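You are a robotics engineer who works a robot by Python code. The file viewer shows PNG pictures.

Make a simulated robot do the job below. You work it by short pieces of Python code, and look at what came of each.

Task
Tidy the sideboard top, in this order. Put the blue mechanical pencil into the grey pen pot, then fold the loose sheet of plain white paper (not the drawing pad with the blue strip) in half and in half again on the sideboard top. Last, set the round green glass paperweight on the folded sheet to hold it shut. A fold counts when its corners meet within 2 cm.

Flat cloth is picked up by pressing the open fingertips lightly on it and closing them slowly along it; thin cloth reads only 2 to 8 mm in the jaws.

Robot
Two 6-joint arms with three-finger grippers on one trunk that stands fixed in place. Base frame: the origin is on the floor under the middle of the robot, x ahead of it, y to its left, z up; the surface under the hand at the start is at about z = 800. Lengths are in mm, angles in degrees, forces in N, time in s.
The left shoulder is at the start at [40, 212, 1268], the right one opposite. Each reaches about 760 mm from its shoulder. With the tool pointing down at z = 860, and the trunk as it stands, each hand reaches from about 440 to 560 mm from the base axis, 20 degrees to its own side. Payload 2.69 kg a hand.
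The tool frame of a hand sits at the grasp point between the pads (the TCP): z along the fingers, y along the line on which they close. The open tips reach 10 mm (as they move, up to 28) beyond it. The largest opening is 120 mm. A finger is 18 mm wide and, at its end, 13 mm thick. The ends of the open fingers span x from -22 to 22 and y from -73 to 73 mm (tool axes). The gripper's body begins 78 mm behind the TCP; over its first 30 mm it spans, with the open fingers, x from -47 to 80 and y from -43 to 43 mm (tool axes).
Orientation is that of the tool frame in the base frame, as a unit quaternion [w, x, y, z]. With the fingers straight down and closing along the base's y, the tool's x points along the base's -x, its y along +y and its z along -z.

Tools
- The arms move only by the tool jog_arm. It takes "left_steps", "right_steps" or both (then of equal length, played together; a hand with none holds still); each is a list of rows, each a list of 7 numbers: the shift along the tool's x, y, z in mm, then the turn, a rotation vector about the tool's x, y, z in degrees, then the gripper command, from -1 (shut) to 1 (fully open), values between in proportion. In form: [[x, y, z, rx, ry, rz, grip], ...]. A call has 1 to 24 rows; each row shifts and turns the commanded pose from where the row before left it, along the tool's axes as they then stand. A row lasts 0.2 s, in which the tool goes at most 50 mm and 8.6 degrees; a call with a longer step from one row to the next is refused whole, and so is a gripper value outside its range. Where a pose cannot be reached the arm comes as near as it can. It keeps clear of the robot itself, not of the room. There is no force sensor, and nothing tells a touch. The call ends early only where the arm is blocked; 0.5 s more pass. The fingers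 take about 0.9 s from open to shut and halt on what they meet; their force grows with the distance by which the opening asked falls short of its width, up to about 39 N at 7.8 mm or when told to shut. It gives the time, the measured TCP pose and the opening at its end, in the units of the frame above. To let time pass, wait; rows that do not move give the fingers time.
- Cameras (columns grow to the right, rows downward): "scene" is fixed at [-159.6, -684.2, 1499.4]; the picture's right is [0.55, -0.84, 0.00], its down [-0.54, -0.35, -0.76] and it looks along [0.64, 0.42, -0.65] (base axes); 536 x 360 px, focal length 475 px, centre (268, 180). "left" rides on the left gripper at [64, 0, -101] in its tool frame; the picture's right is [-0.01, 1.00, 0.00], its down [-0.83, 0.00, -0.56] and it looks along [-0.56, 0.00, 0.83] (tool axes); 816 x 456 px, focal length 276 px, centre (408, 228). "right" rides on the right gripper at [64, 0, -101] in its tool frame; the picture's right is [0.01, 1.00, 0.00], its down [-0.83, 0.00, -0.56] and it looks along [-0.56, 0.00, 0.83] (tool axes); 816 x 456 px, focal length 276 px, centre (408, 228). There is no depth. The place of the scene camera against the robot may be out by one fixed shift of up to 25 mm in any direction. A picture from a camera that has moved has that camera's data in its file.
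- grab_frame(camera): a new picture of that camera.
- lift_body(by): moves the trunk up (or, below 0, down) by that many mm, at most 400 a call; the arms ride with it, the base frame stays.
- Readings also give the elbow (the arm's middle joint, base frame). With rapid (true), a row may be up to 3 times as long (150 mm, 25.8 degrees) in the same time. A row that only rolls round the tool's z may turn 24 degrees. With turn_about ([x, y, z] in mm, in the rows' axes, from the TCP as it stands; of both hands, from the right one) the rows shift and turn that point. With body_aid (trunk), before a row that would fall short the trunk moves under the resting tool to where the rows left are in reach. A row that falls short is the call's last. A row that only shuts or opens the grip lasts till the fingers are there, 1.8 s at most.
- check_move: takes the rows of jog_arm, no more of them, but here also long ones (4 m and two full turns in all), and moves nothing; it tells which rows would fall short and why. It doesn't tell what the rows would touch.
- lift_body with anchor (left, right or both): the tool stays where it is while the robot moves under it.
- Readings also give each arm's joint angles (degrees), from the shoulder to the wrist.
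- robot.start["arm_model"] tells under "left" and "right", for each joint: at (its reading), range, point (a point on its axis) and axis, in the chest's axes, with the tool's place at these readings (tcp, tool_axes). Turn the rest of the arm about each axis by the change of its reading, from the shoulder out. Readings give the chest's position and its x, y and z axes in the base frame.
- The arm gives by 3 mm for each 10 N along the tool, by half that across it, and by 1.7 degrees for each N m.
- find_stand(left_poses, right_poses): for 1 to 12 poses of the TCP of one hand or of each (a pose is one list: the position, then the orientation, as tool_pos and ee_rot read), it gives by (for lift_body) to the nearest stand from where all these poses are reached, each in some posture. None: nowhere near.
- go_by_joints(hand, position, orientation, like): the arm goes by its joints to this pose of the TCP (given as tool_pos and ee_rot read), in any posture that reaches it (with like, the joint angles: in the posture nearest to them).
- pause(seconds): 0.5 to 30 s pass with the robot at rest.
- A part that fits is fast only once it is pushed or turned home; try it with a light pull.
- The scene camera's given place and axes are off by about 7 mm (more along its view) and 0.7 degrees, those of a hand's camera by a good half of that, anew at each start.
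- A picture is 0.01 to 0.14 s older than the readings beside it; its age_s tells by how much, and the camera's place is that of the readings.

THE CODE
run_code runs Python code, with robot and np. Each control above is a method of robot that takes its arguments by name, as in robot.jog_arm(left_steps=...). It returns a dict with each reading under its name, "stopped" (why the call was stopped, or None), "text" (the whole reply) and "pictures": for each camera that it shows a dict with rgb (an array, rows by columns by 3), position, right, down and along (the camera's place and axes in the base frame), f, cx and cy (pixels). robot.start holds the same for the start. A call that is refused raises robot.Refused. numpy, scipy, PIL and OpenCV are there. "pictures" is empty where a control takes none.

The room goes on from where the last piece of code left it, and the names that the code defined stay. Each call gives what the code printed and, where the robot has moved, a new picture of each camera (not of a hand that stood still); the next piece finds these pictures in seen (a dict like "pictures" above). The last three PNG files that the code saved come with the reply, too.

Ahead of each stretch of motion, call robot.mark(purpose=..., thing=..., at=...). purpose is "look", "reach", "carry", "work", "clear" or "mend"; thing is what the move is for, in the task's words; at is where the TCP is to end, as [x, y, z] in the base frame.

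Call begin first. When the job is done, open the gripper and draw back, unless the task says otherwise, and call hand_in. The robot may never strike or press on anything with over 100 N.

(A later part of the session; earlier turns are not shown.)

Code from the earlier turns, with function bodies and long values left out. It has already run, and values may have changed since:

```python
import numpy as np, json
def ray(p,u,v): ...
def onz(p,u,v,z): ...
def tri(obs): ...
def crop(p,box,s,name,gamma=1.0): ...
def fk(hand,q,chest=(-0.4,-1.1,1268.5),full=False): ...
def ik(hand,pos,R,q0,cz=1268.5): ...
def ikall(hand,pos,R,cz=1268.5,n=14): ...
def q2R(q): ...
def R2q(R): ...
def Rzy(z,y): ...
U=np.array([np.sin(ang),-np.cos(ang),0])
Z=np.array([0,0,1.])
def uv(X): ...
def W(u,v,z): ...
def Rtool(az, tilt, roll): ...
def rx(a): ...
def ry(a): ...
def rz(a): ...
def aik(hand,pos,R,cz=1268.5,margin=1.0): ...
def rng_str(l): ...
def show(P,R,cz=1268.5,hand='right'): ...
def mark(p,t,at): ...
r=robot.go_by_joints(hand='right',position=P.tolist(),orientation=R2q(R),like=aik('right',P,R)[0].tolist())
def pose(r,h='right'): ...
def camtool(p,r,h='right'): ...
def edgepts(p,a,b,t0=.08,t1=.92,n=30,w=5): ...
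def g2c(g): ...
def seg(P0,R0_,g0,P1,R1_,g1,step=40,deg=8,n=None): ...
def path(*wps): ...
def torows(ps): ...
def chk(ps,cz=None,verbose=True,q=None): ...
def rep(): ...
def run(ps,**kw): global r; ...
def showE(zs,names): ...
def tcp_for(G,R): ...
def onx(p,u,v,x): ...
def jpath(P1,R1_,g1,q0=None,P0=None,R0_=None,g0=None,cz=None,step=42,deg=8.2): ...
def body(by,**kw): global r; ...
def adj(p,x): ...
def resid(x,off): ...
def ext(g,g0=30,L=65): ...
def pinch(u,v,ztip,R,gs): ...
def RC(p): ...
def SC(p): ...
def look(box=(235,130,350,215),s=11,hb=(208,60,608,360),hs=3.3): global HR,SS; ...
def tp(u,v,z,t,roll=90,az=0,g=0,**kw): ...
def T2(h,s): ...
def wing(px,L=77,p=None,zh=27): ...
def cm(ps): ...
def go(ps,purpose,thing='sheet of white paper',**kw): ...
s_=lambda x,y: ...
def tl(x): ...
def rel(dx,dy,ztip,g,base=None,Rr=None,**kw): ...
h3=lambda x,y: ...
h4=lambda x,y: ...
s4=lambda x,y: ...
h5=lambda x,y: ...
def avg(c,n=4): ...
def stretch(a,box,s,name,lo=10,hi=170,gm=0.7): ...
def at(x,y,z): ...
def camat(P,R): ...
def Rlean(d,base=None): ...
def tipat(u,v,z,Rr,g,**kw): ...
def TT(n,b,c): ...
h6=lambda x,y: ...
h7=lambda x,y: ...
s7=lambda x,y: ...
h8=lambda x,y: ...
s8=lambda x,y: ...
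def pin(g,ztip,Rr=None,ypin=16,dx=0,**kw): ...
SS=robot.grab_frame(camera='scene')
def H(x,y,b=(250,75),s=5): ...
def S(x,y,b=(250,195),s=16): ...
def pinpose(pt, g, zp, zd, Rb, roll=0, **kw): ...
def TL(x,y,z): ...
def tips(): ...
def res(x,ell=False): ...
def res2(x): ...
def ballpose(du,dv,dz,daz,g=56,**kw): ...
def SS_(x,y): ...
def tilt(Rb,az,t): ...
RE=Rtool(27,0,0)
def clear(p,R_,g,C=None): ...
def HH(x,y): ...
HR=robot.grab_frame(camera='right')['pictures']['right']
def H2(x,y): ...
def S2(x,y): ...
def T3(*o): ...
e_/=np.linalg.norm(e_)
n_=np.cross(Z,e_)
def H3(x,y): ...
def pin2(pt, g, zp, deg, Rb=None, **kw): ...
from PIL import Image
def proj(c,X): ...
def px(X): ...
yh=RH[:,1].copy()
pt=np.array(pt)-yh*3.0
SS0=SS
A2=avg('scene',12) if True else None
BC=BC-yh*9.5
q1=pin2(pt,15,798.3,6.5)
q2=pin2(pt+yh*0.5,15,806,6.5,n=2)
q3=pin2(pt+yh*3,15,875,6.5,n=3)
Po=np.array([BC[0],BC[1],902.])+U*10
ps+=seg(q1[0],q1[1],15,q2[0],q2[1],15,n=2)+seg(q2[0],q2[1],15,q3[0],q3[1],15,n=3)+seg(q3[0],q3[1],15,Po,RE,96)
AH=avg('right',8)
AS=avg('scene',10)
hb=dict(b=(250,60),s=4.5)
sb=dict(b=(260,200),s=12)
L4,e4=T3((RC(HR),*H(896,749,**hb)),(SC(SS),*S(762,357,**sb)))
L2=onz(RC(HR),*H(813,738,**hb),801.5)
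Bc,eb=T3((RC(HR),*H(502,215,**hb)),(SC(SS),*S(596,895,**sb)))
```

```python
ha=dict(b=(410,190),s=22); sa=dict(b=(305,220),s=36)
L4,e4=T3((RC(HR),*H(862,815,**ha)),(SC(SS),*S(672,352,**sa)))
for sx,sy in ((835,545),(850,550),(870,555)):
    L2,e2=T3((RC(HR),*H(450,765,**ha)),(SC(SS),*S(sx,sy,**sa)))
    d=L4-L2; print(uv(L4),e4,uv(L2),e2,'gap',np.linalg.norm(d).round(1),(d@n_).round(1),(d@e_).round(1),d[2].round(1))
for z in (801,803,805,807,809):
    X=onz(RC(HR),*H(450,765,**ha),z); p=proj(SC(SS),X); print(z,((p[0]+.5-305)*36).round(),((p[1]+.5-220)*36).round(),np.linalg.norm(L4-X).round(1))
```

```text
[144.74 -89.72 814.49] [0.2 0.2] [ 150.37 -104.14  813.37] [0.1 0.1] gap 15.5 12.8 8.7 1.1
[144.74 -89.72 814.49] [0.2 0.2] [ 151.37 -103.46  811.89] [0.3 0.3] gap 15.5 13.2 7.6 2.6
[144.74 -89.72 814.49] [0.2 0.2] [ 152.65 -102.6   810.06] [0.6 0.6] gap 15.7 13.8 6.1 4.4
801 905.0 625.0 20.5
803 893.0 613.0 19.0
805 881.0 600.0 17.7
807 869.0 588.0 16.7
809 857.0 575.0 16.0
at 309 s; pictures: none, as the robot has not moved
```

```python
AS=avg('scene',16)
stretch(AS,(290,255,326,281),34,'a.png',lo=20,hi=160,gm=0.9)
Bc,eb=T3((RC(HR),*H(183,522,b=(345,60),s=11)),(SC(SS),*S(757,660,b=(275,245),s=22)))
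print(uv(Bc),eb)
for nm,(x,y) in (('Tc',(872,577)),('upper',(905,495))):
    for z in (803,806,809,812,815):
        X=onz(SC(SS),*S(x,y,b=(275,245),s=22),z); d=X-Bc
        p=proj(RC(HR),X)
        print(nm,z,np.linalg.norm(d).round(1),(d@n_).round(1),(d@e_).round(1),d[2].round(1),'hand px',((p+.5-[345,60])*11).round(),'from ball axis',np.linalg.norm((X-BC)[:2]).round(1))
```

```text
[  94.07 -188.37  805.98] [0. 0.]
Tc 803 15.6 -4.7 14.5 -3.0 hand px [254. 766.] from ball axis 33.5
Tc 806 13.4 -5.4 12.2 0.0 hand px [219. 749.] from ball axis 35.5
Tc 809 12.0 -6.1 9.9 3.0 hand px [183. 733.] from ball axis 37.6
Tc 812 11.8 -6.8 7.5 6.0 hand px [145. 715.] from ball axis 39.7
Tc 815 12.8 -7.5 5.2 9.0 hand px [106. 697.] from ball axis 41.9
upper 803 24.5 -4.1 23.9 -3.0 hand px [341. 891.] from ball axis 28.0
upper 806 22.1 -4.8 21.6 0.0 hand px [307. 876.] from ball axis 29.6
upper 809 20.2 -5.5 19.2 3.0 hand px [273. 862.] from ball axis 31.4
upper 812 18.9 -6.2 16.8 6.0 hand px [238. 847.] from ball axis 33.3
upper 815 18.3 -6.9 14.4 9.0 hand px [201. 831.] from ball axis 35.2
at 309 s; pictures: a.png
```

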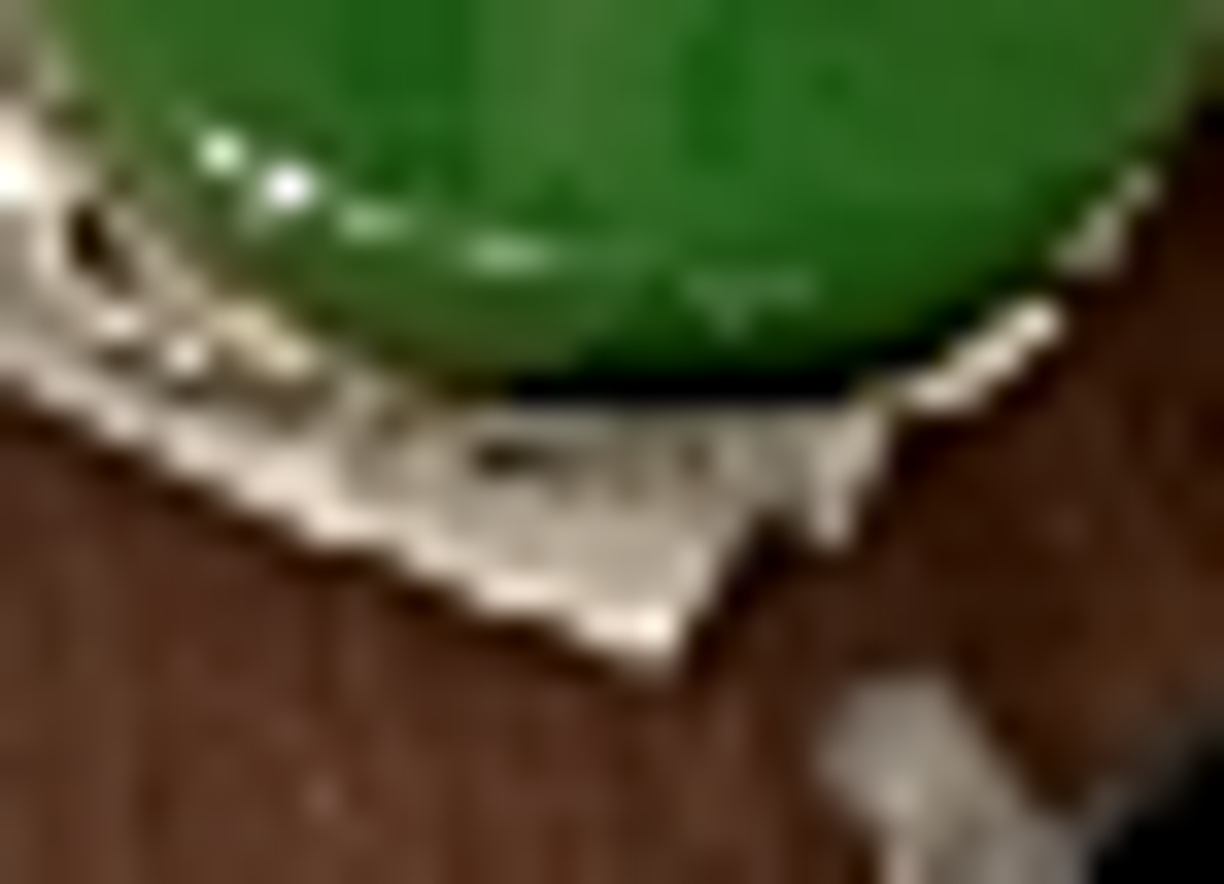

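```python
Tc=onz(SC(SS),*S(872,577,b=(275,245),s=22),807); Tc2=Tc+e_*5.5+Z*2.5
PT=W(85,-275,935); POT=W(116,-305,903)
def handpts(p,R_,g):
    o=[]
    for xs,sy in (((-9,9),-1),((-22,22),1)):
        for x in xs:
            for y in (g/2,g/2+20):
                for z in np.arange(ext(g),-80,-10): o.append(p+R_@[x,sy*y,z])
    for x in (-47,0,40,85):
        for y in (-43,0,43):
            for z in (-78,-110): o.append(p+R_@[x,y,z])
    return np.array(o)
def obst(p,R_,g):
    q=handpts(p,R_,g)
    d1=np.linalg.norm(q-PT,axis=1).min()-6
    rr=np.maximum(np.linalg.norm(q[:,:2]-POT[:2],axis=1)-41,0); zz=np.maximum(q[:,2]-905,0)
    d2=np.hypot(rr,zz).min(); d3=np.linalg.norm(q-BC,axis=1).min()-35
    return min(d1,d2),d3,q[:,2].min()
def vis(cam,X):
    d=cam-X; d/=np.linalg.norm(d); t=max((BC-X)@d,0); return np.linalg.norm(X+d*t-BC)-35
out=[]
for u in (0,20,40):
  for v in (-190,-205,-220):
    for z in (880,900,930):
      for az in (27,40,55):
        for tl in (0,12,24):
            R_=Rtool(az,tl,0); p=W(u,v,z); cam=p+R_@[64,0,-101]
            ps=path((p,R_,96)); ob=np.array([obst(*q) for q in ps]).min(0)
            if ob[0]<22 or ob[1]<15: continue
            out.append((np.linalg.norm(cam-Tc),vis(cam,Tc2),u,v,z,az,tl,ob[0],ob[1]))
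out=[o for o in out if o[1]>1.0]; out.sort()
for o in out[:14]:
    ps=path((W(*o[2:5]),Rtool(o[5],o[6],0),96))
    c=robot.check_move(right_steps=torows(ps))
    print(np.round(o,1),'every row is in reach' in c['text'])
```

```text
[ 209.2    2.6   40.  -190.   880.    55.    12.    22.6   30.4] True
[ 210.5    1.5   40.  -190.   880.    55.     0.    32.2   28.5] True
[ 214.2    1.5   40.  -190.   880.    27.    24.    25.    26.2] True
[ 218.2    3.2   20.  -190.   880.    55.    24.    24.6   30.3] True
[ 220.6    2.4   20.  -190.   880.    55.    12.    29.8   30.8] True
[ 220.8    1.4   20.  -190.   880.    55.     0.    35.4   30.8] True
[ 224.7    2.2   40.  -190.   900.    55.    12.    26.    34.7] True
[ 225.     2.4   20.  -190.   880.    40.    24.    28.6   32.5] True
[ 226.2    1.6   20.  -190.   880.    40.    12.    29.8   30.5] True
[ 227.3    1.2   40.  -190.   900.    55.     0.    32.2   33.2] True
[ 227.7    1.1   40.  -190.   900.    27.    24.    22.9   34.1] True
[ 228.9    1.5   20.  -205.   880.    40.     0.    22.    26.3] True
[ 229.     1.4   20.  -190.   880.    27.    24.    31.1   30.5] True
[ 231.5    2.9   20.  -190.   900.    55.    24.    27.4   36.8] True
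at 309 s; pictures: scene
```

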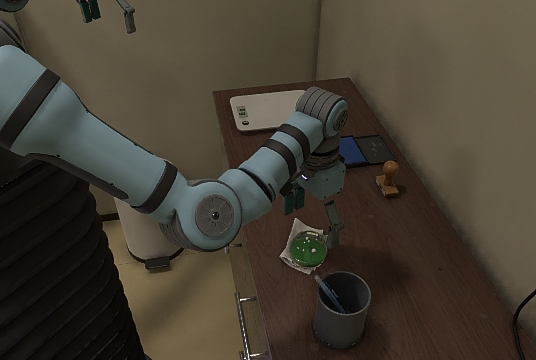

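```python
print(r.get('right_elbow',None), [k for k in r if 'elbow' in k])
p=W(18,-190,900); R_=Rtool(50,20,0)
ps=path((p,R_,96,dict(n=5)))
print(np.array([obst(*q) for q in ps]).round(1), vis(p+R_@[64,0,-101],Tc2))
go(ps,'clear',thing='folded sheet')
look(box=(260,200,345,285),s=12,hb=(250,60,570,300),hs=4.5)
```

```text
[155.1, -392.2, 1084.4] ['left_elbow', 'right_elbow']
[[ 45.7  36.4 881.3]
 [ 40.   37.6 880. ]
 [ 33.   40.2 878.5]
 [ 28.6  45.8 876.6]
 [ 32.   54.  874.6]] 2.3834994808167664
t 310.4 stopped None uv [  16.83 -192.36  900.5 ] err uvz [-1.17 -2.36  0.5 ] rot [ 0.  -0.6 -0.1] gap 96.3 q [-34.1, 74.6, 0.0, 120.9, 45.7, -51.6, 37.1] cz 1287.9
at 310 s; pictures: scene, right, a.png, b.png
```

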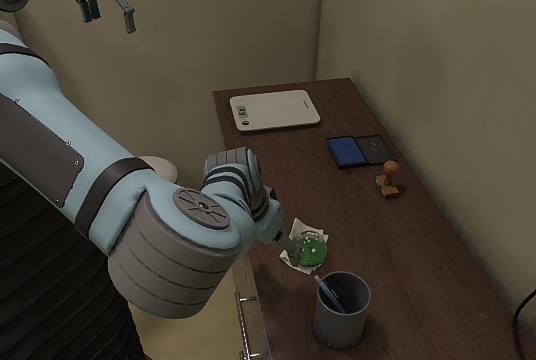

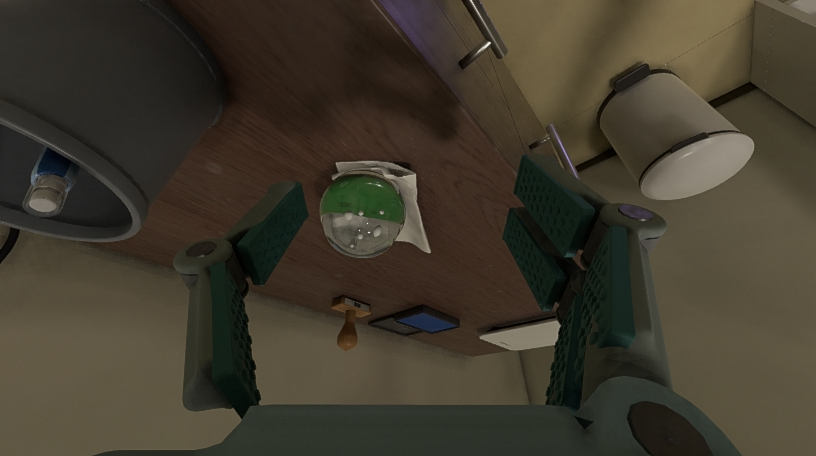

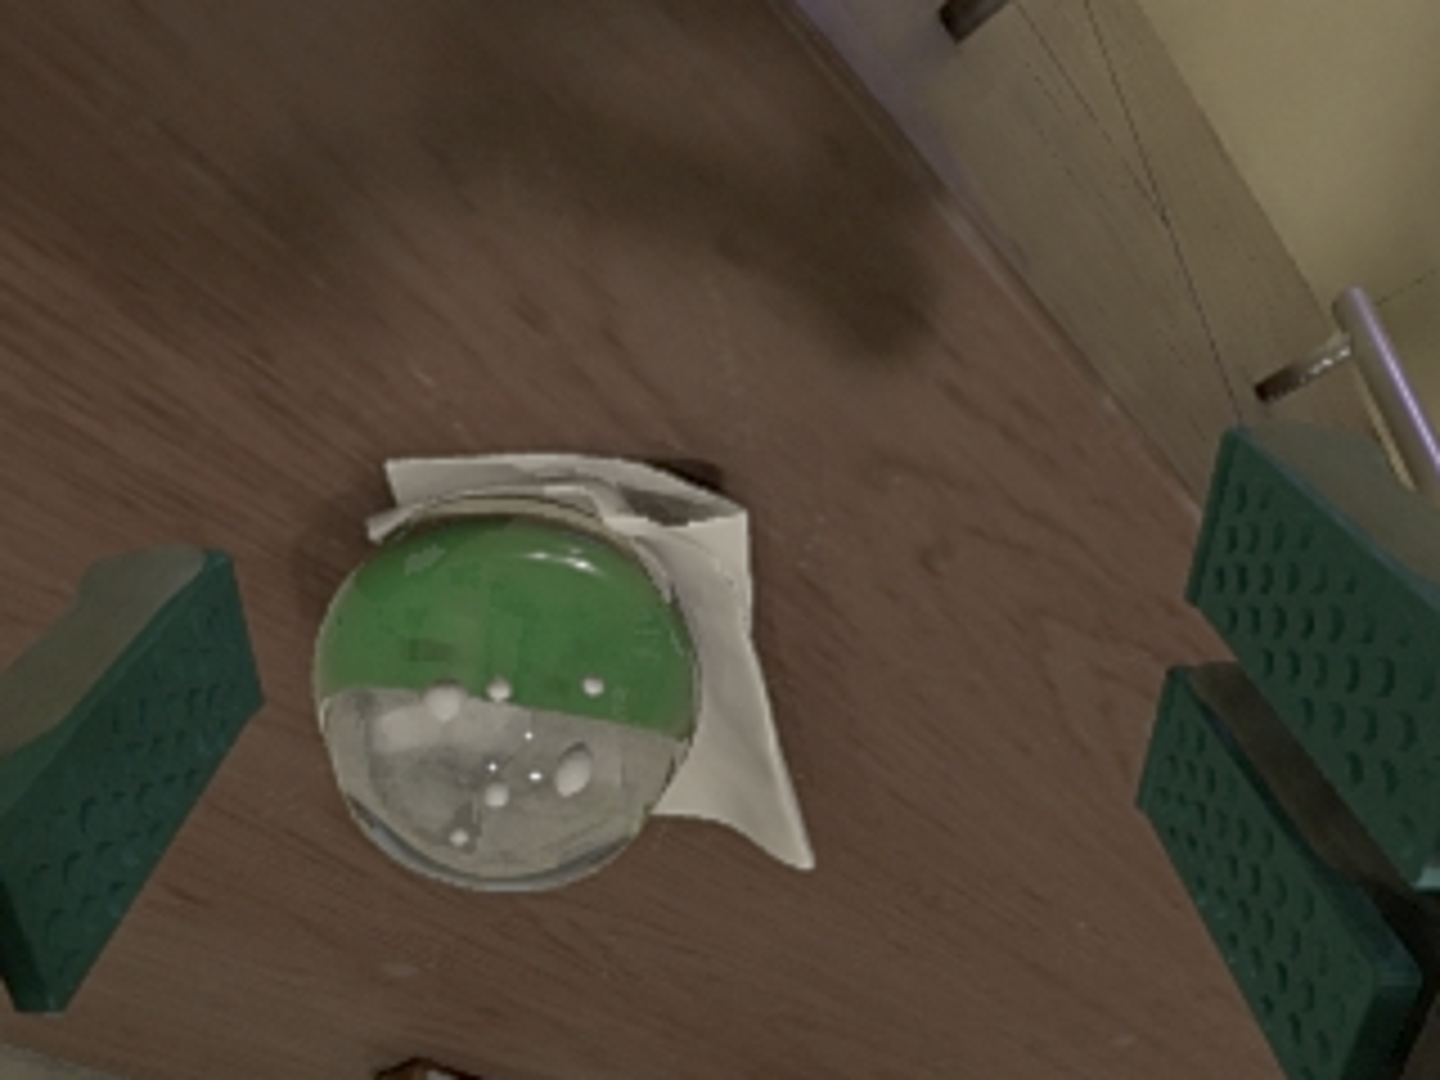

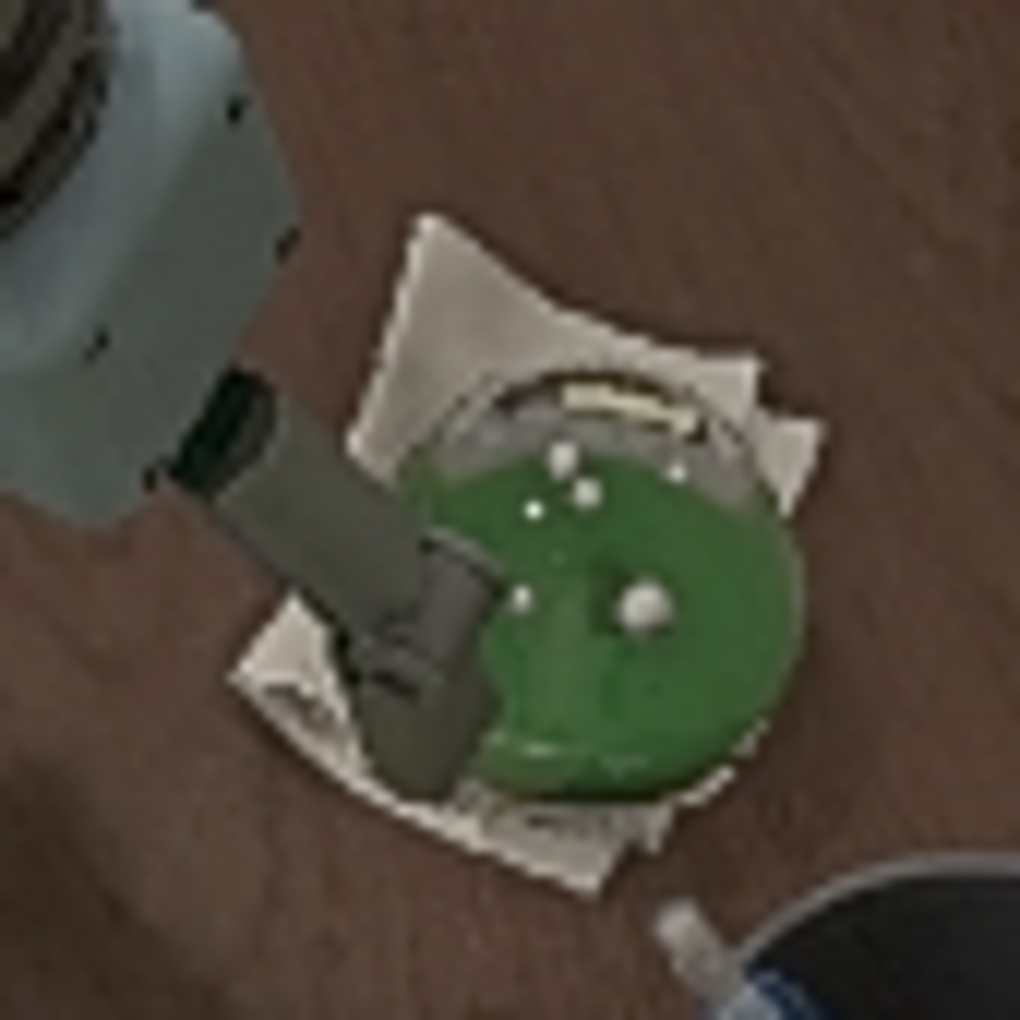

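```python
AH2=avg('right',12); AS2=avg('scene',12)
stretch(AH2,(322,152,382,192),22,'a.png',lo=20,hi=160,gm=0.9)
stretch(AS2,(305,220,340,246),36,'b.png')
stretch(AH2[::-1,::-1],(816-440,456-265,816-310,456-150),10,'c.png',lo=20,hi=160,gm=0.9)
```

```text
at 310 s; pictures: a.png, b.png, c.png
```

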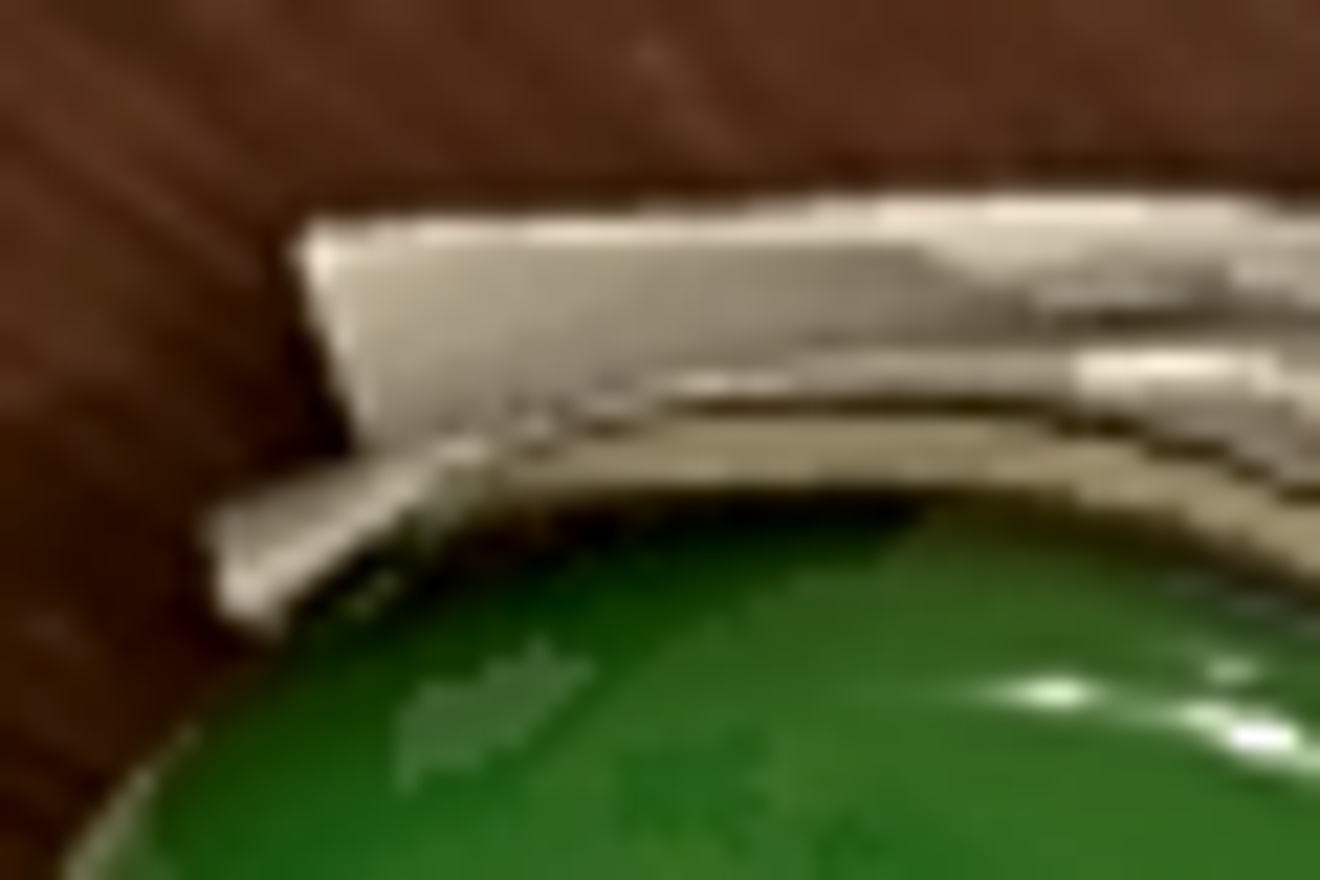

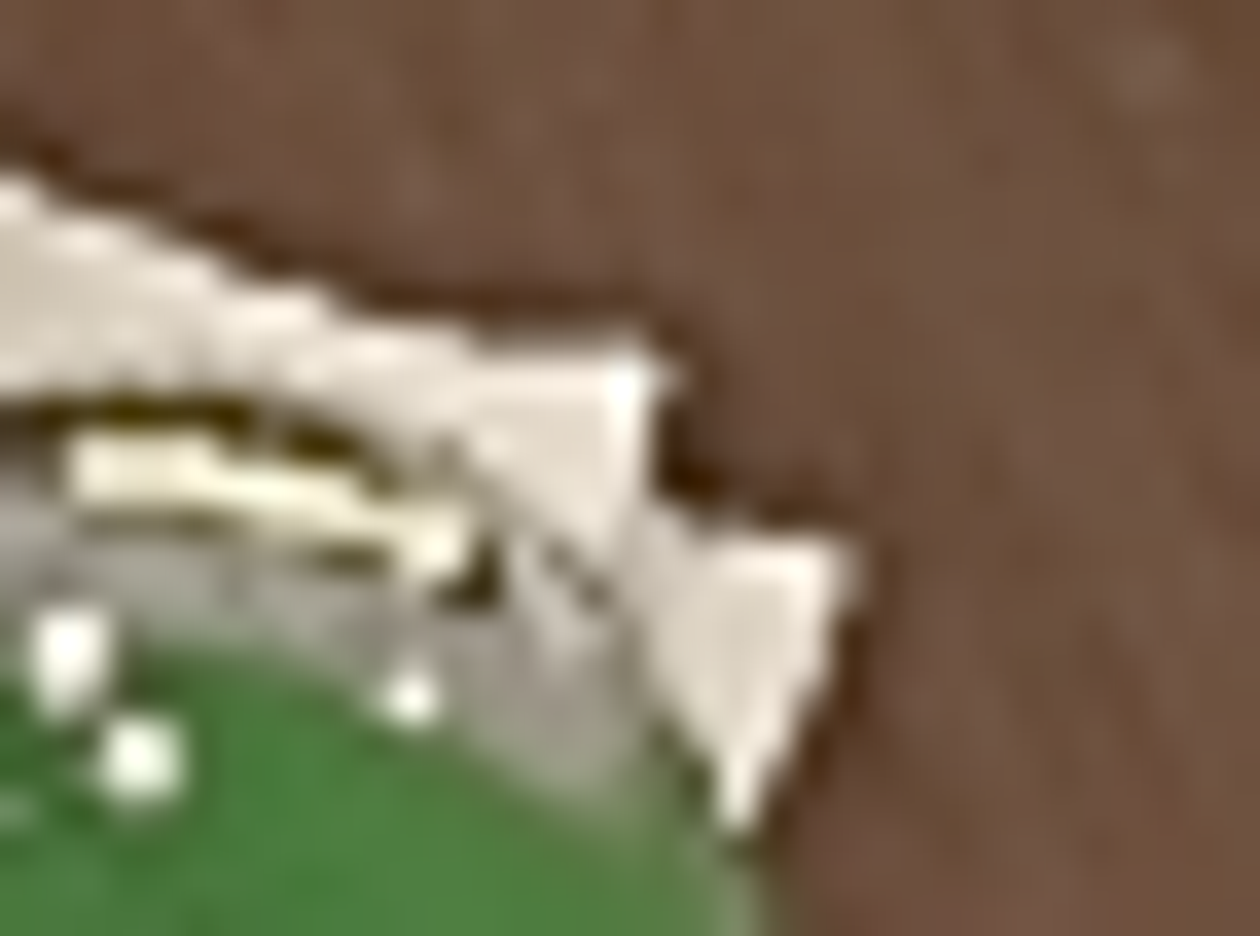

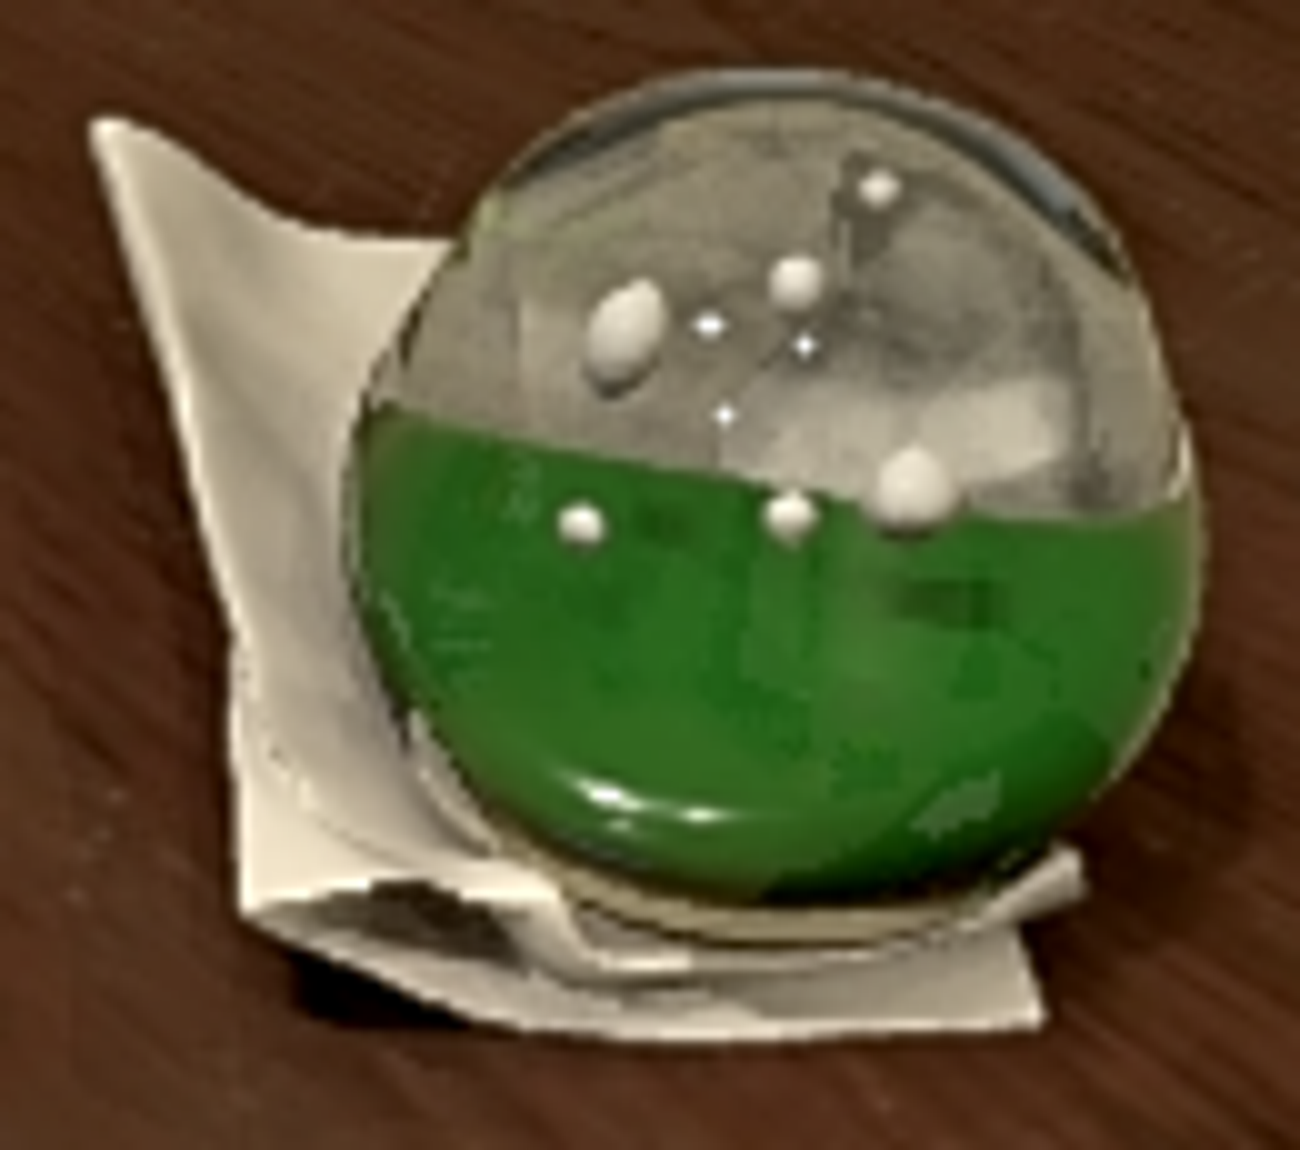

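```python
h2=dict(b=(322,152),s=22); s2=dict(b=(290,255),s=34)
Bc,eb=T3((RC(HR),*H(293,222,**h2)),(SC(SS),*S(668,672,**s2)))
print('Bc',uv(Bc),eb)
for nm,hp,sp in (('Tc',(198,520),(835,555)),('lip top',(225,610),(865,480)),('lip inner',(268,640),(892,420))):
    X,e=T3((RC(HR),*H(*hp,**h2)),(SC(SS),*S(*sp,**s2))); d=X-Bc
    print(nm,uv(X),e,'gap',np.linalg.norm(d).round(1),(d@n_).round(1),(d@e_).round(1),d[2].round(1))
for hp in ((198,520),(225,610),(268,640)):
  for z in (804,807,810,813,816):
    X=onz(RC(HR),*H(*hp,**h2),z); d=X-Bc; p=proj(SC(SS),X)
    print(hp,z,np.linalg.norm(d).round(1),(d@n_).round(1),(d@e_).round(1),d[2].round(1),((p+.5-[290,255])*34).round(),'ball',(np.linalg.norm(X-BC)-35).round(1))
```

```text
Bc [  92.39 -193.53  809.41] [2.6 2.6]
Tc [ 102.61 -189.23  812.88] [2. 2.] gap 11.6 -6.0 9.3 3.5
lip top [ 104.93 -185.87  813.89] [2.4 2.4] gap 15.4 -6.0 13.4 4.5
lip inner [ 107.26 -182.11  812.34] [3.4 3.4] gap 19.0 -5.8 17.8 2.9
(198, 520) 804 18.5 -9.9 14.7 -5.4 [920. 648.] ball 14.5
(198, 520) 807 14.9 -8.4 12.0 -2.4 [881. 640.] ball 13.6
(198, 520) 810 11.7 -7.0 9.3 0.6 [842. 632.] ball 13.0
(198, 520) 813 9.4 -5.6 6.6 3.6 [803. 623.] ball 12.8
(198, 520) 816 8.7 -4.2 3.9 6.6 [763. 615.] ball 12.9
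(225, 610) 804 22.6 -10.3 19.4 -5.4 [959. 590.] ball 12.6
(225, 610) 807 19.0 -8.9 16.6 -2.4 [920. 583.] ball 11.4
(225, 610) 810 15.7 -7.5 13.8 0.6 [880. 575.] ball 10.5
(225, 610) 813 13.1 -6.1 11.0 3.6 [840. 568.] ball 10.0
(225, 610) 816 11.5 -4.6 8.2 6.6 [800. 560.] ball 10.0
(268, 640) 804 23.6 -9.2 21.1 -5.4 [951. 560.] ball 11.1
(268, 640) 807 20.0 -7.8 18.2 -2.4 [912. 553.] ball 9.7
(268, 640) 810 16.7 -6.4 15.4 0.6 [872. 546.] ball 8.8
(268, 640) 813 14.0 -5.0 12.6 3.6 [833. 539.] ball 8.3
(268, 640) 816 12.3 -3.6 9.8 6.6 [792. 532.] ball 8.2
at 310 s; pictures: none, as the robot has not moved
```

```python
for p,R_ in ((W(0,-140,985),Rtool(50,20,0)),(W(10,-130,980),Rtool(45,20,0)),(W(20,-110,975),Rtool(40,20,0))):
    ps=path((p,R_,120,dict(n=4)))
    ok='every row is in reach' in robot.check_move(right_steps=torows(ps))['text']
    print(uv(p),ok,np.array([obst(*q) for q in ps]).round(0).tolist())
    if ok: break
if ok: go(ps,'clear',thing='folded sheet')
B0=avg('scene',10)
r2=robot.pause(seconds=5)
B1=avg('scene',10)
stretch(B0,(265,205,340,285),12,'a.png'); stretch(B1,(265,205,340,285),12,'b.png')
print(np.abs(B1-B0)[205:285,265:340].max(), np.abs(B1-B0)[205:285,265:340].mean())
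S0=robot.start['pictures']['scene']['rgb']
Image.fromarray(np.vstack([S0,B1.astype(np.uint8)])).resize((1072,1440),Image.LANCZOS).save('c.png')
```

```text
[  -0. -140.  985.] True [[42.0, 65.0, 898.0], [55.0, 81.0, 921.0], [69.0, 100.0, 944.0], [86.0, 120.0, 968.0]]
t 311.6 stopped None uv [  -0.31 -142.34  983.9 ] err uvz [-0.31 -2.34 -1.1 ] rot [-0.13 -0.03 -0.04] gap 119.9 q [-13.8, 72.1, 0.0, 133.4, 54.9, -76.5, 40.2] cz 1288.6
5.4999999999999964 0.30552222222222214
at 317 s; pictures: scene, right, a.png, b.png, c.png
```

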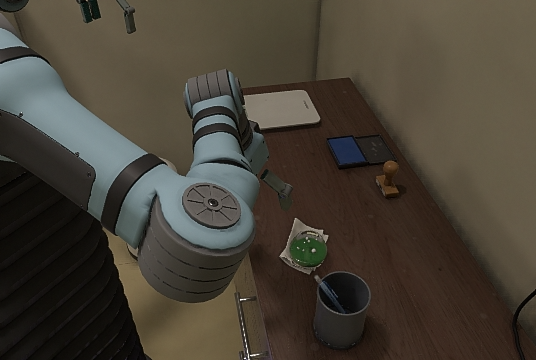

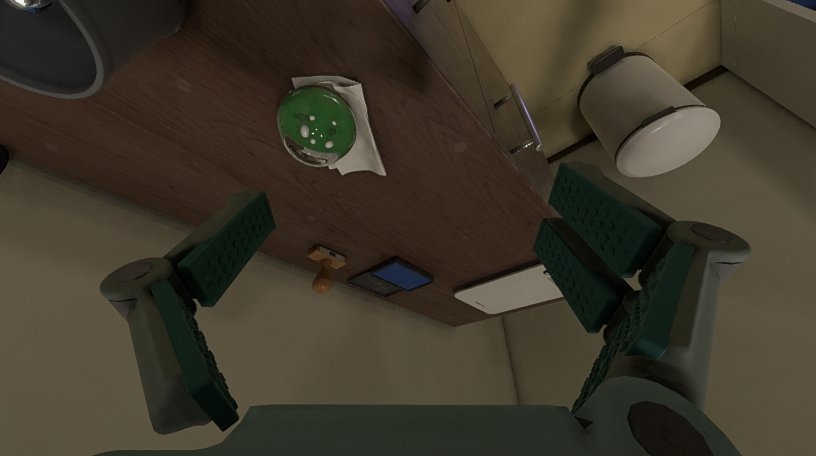

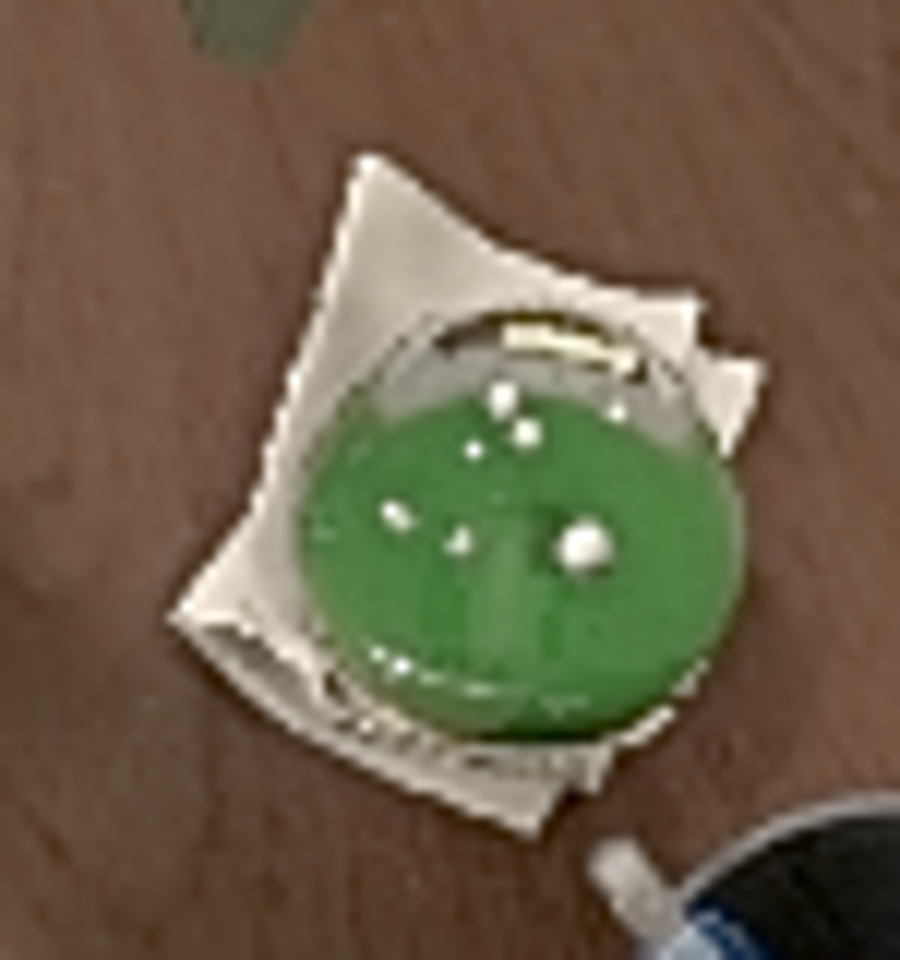

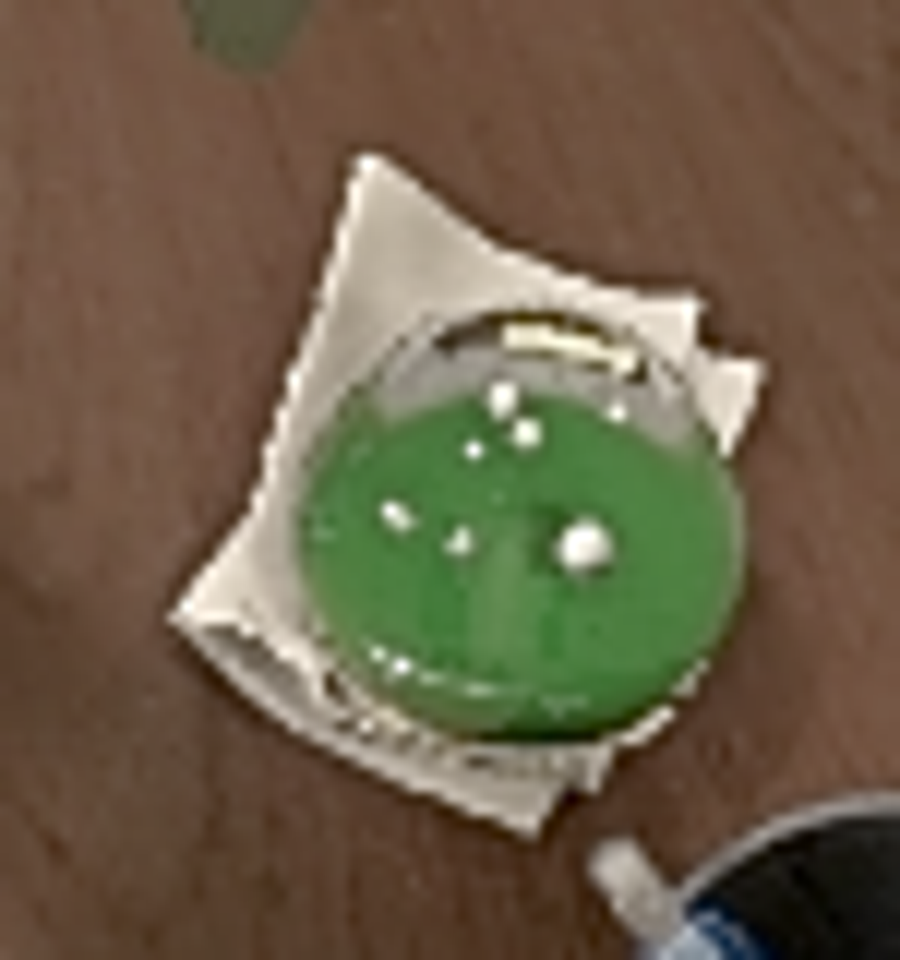

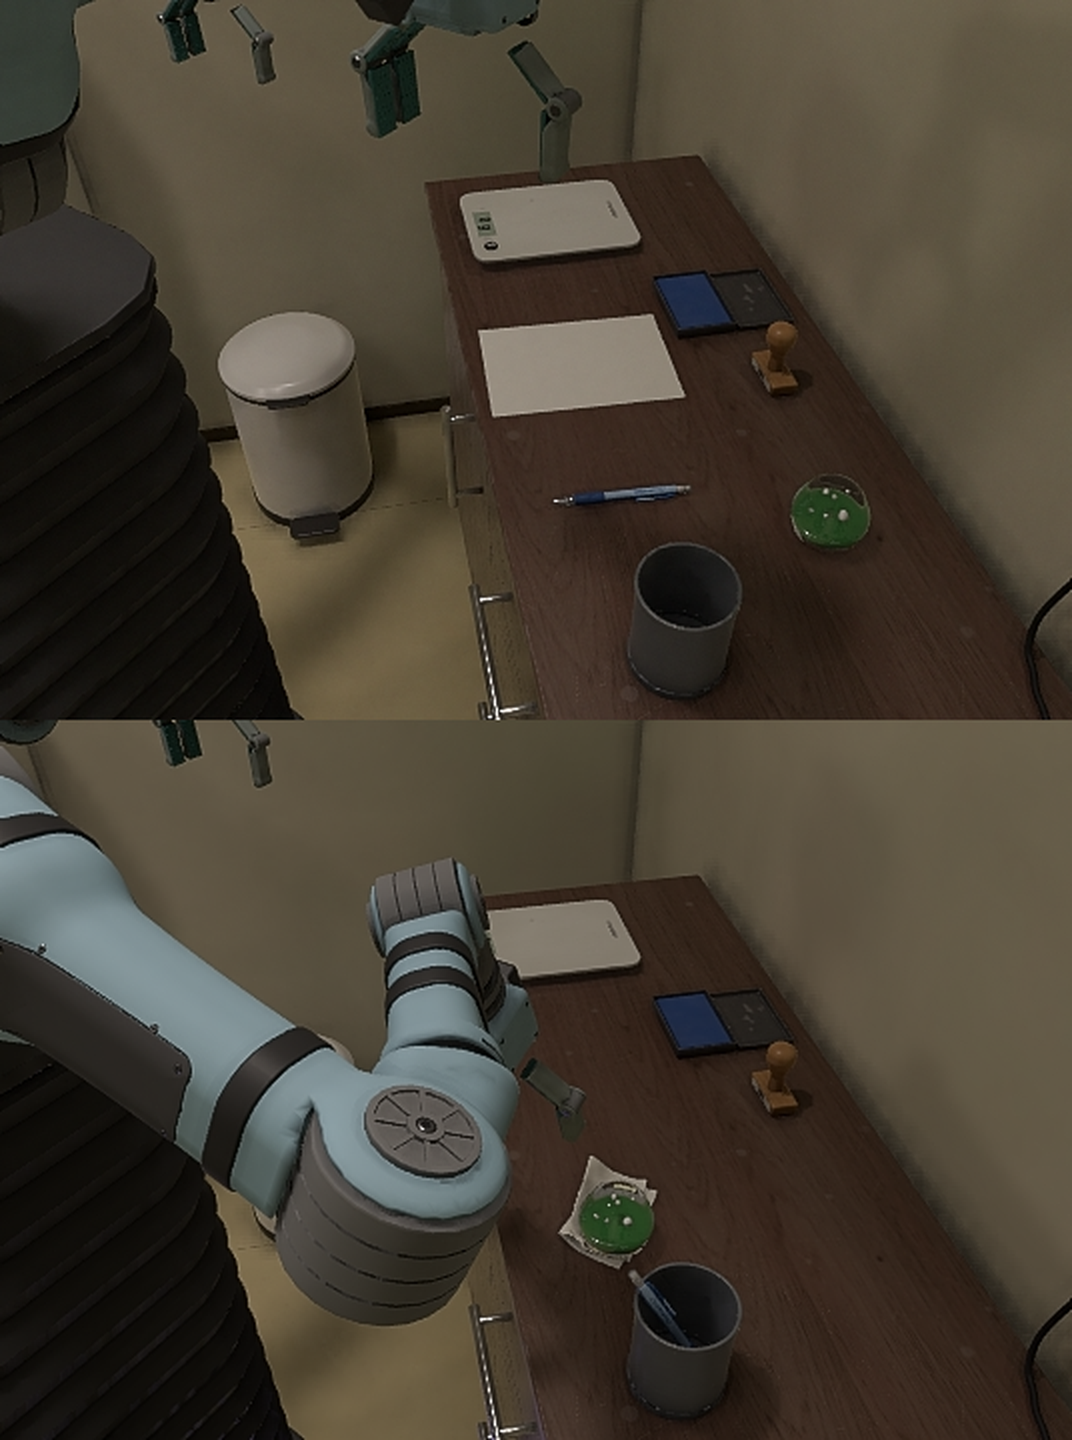

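Request:
hand_in()

```text
Handed in.
```

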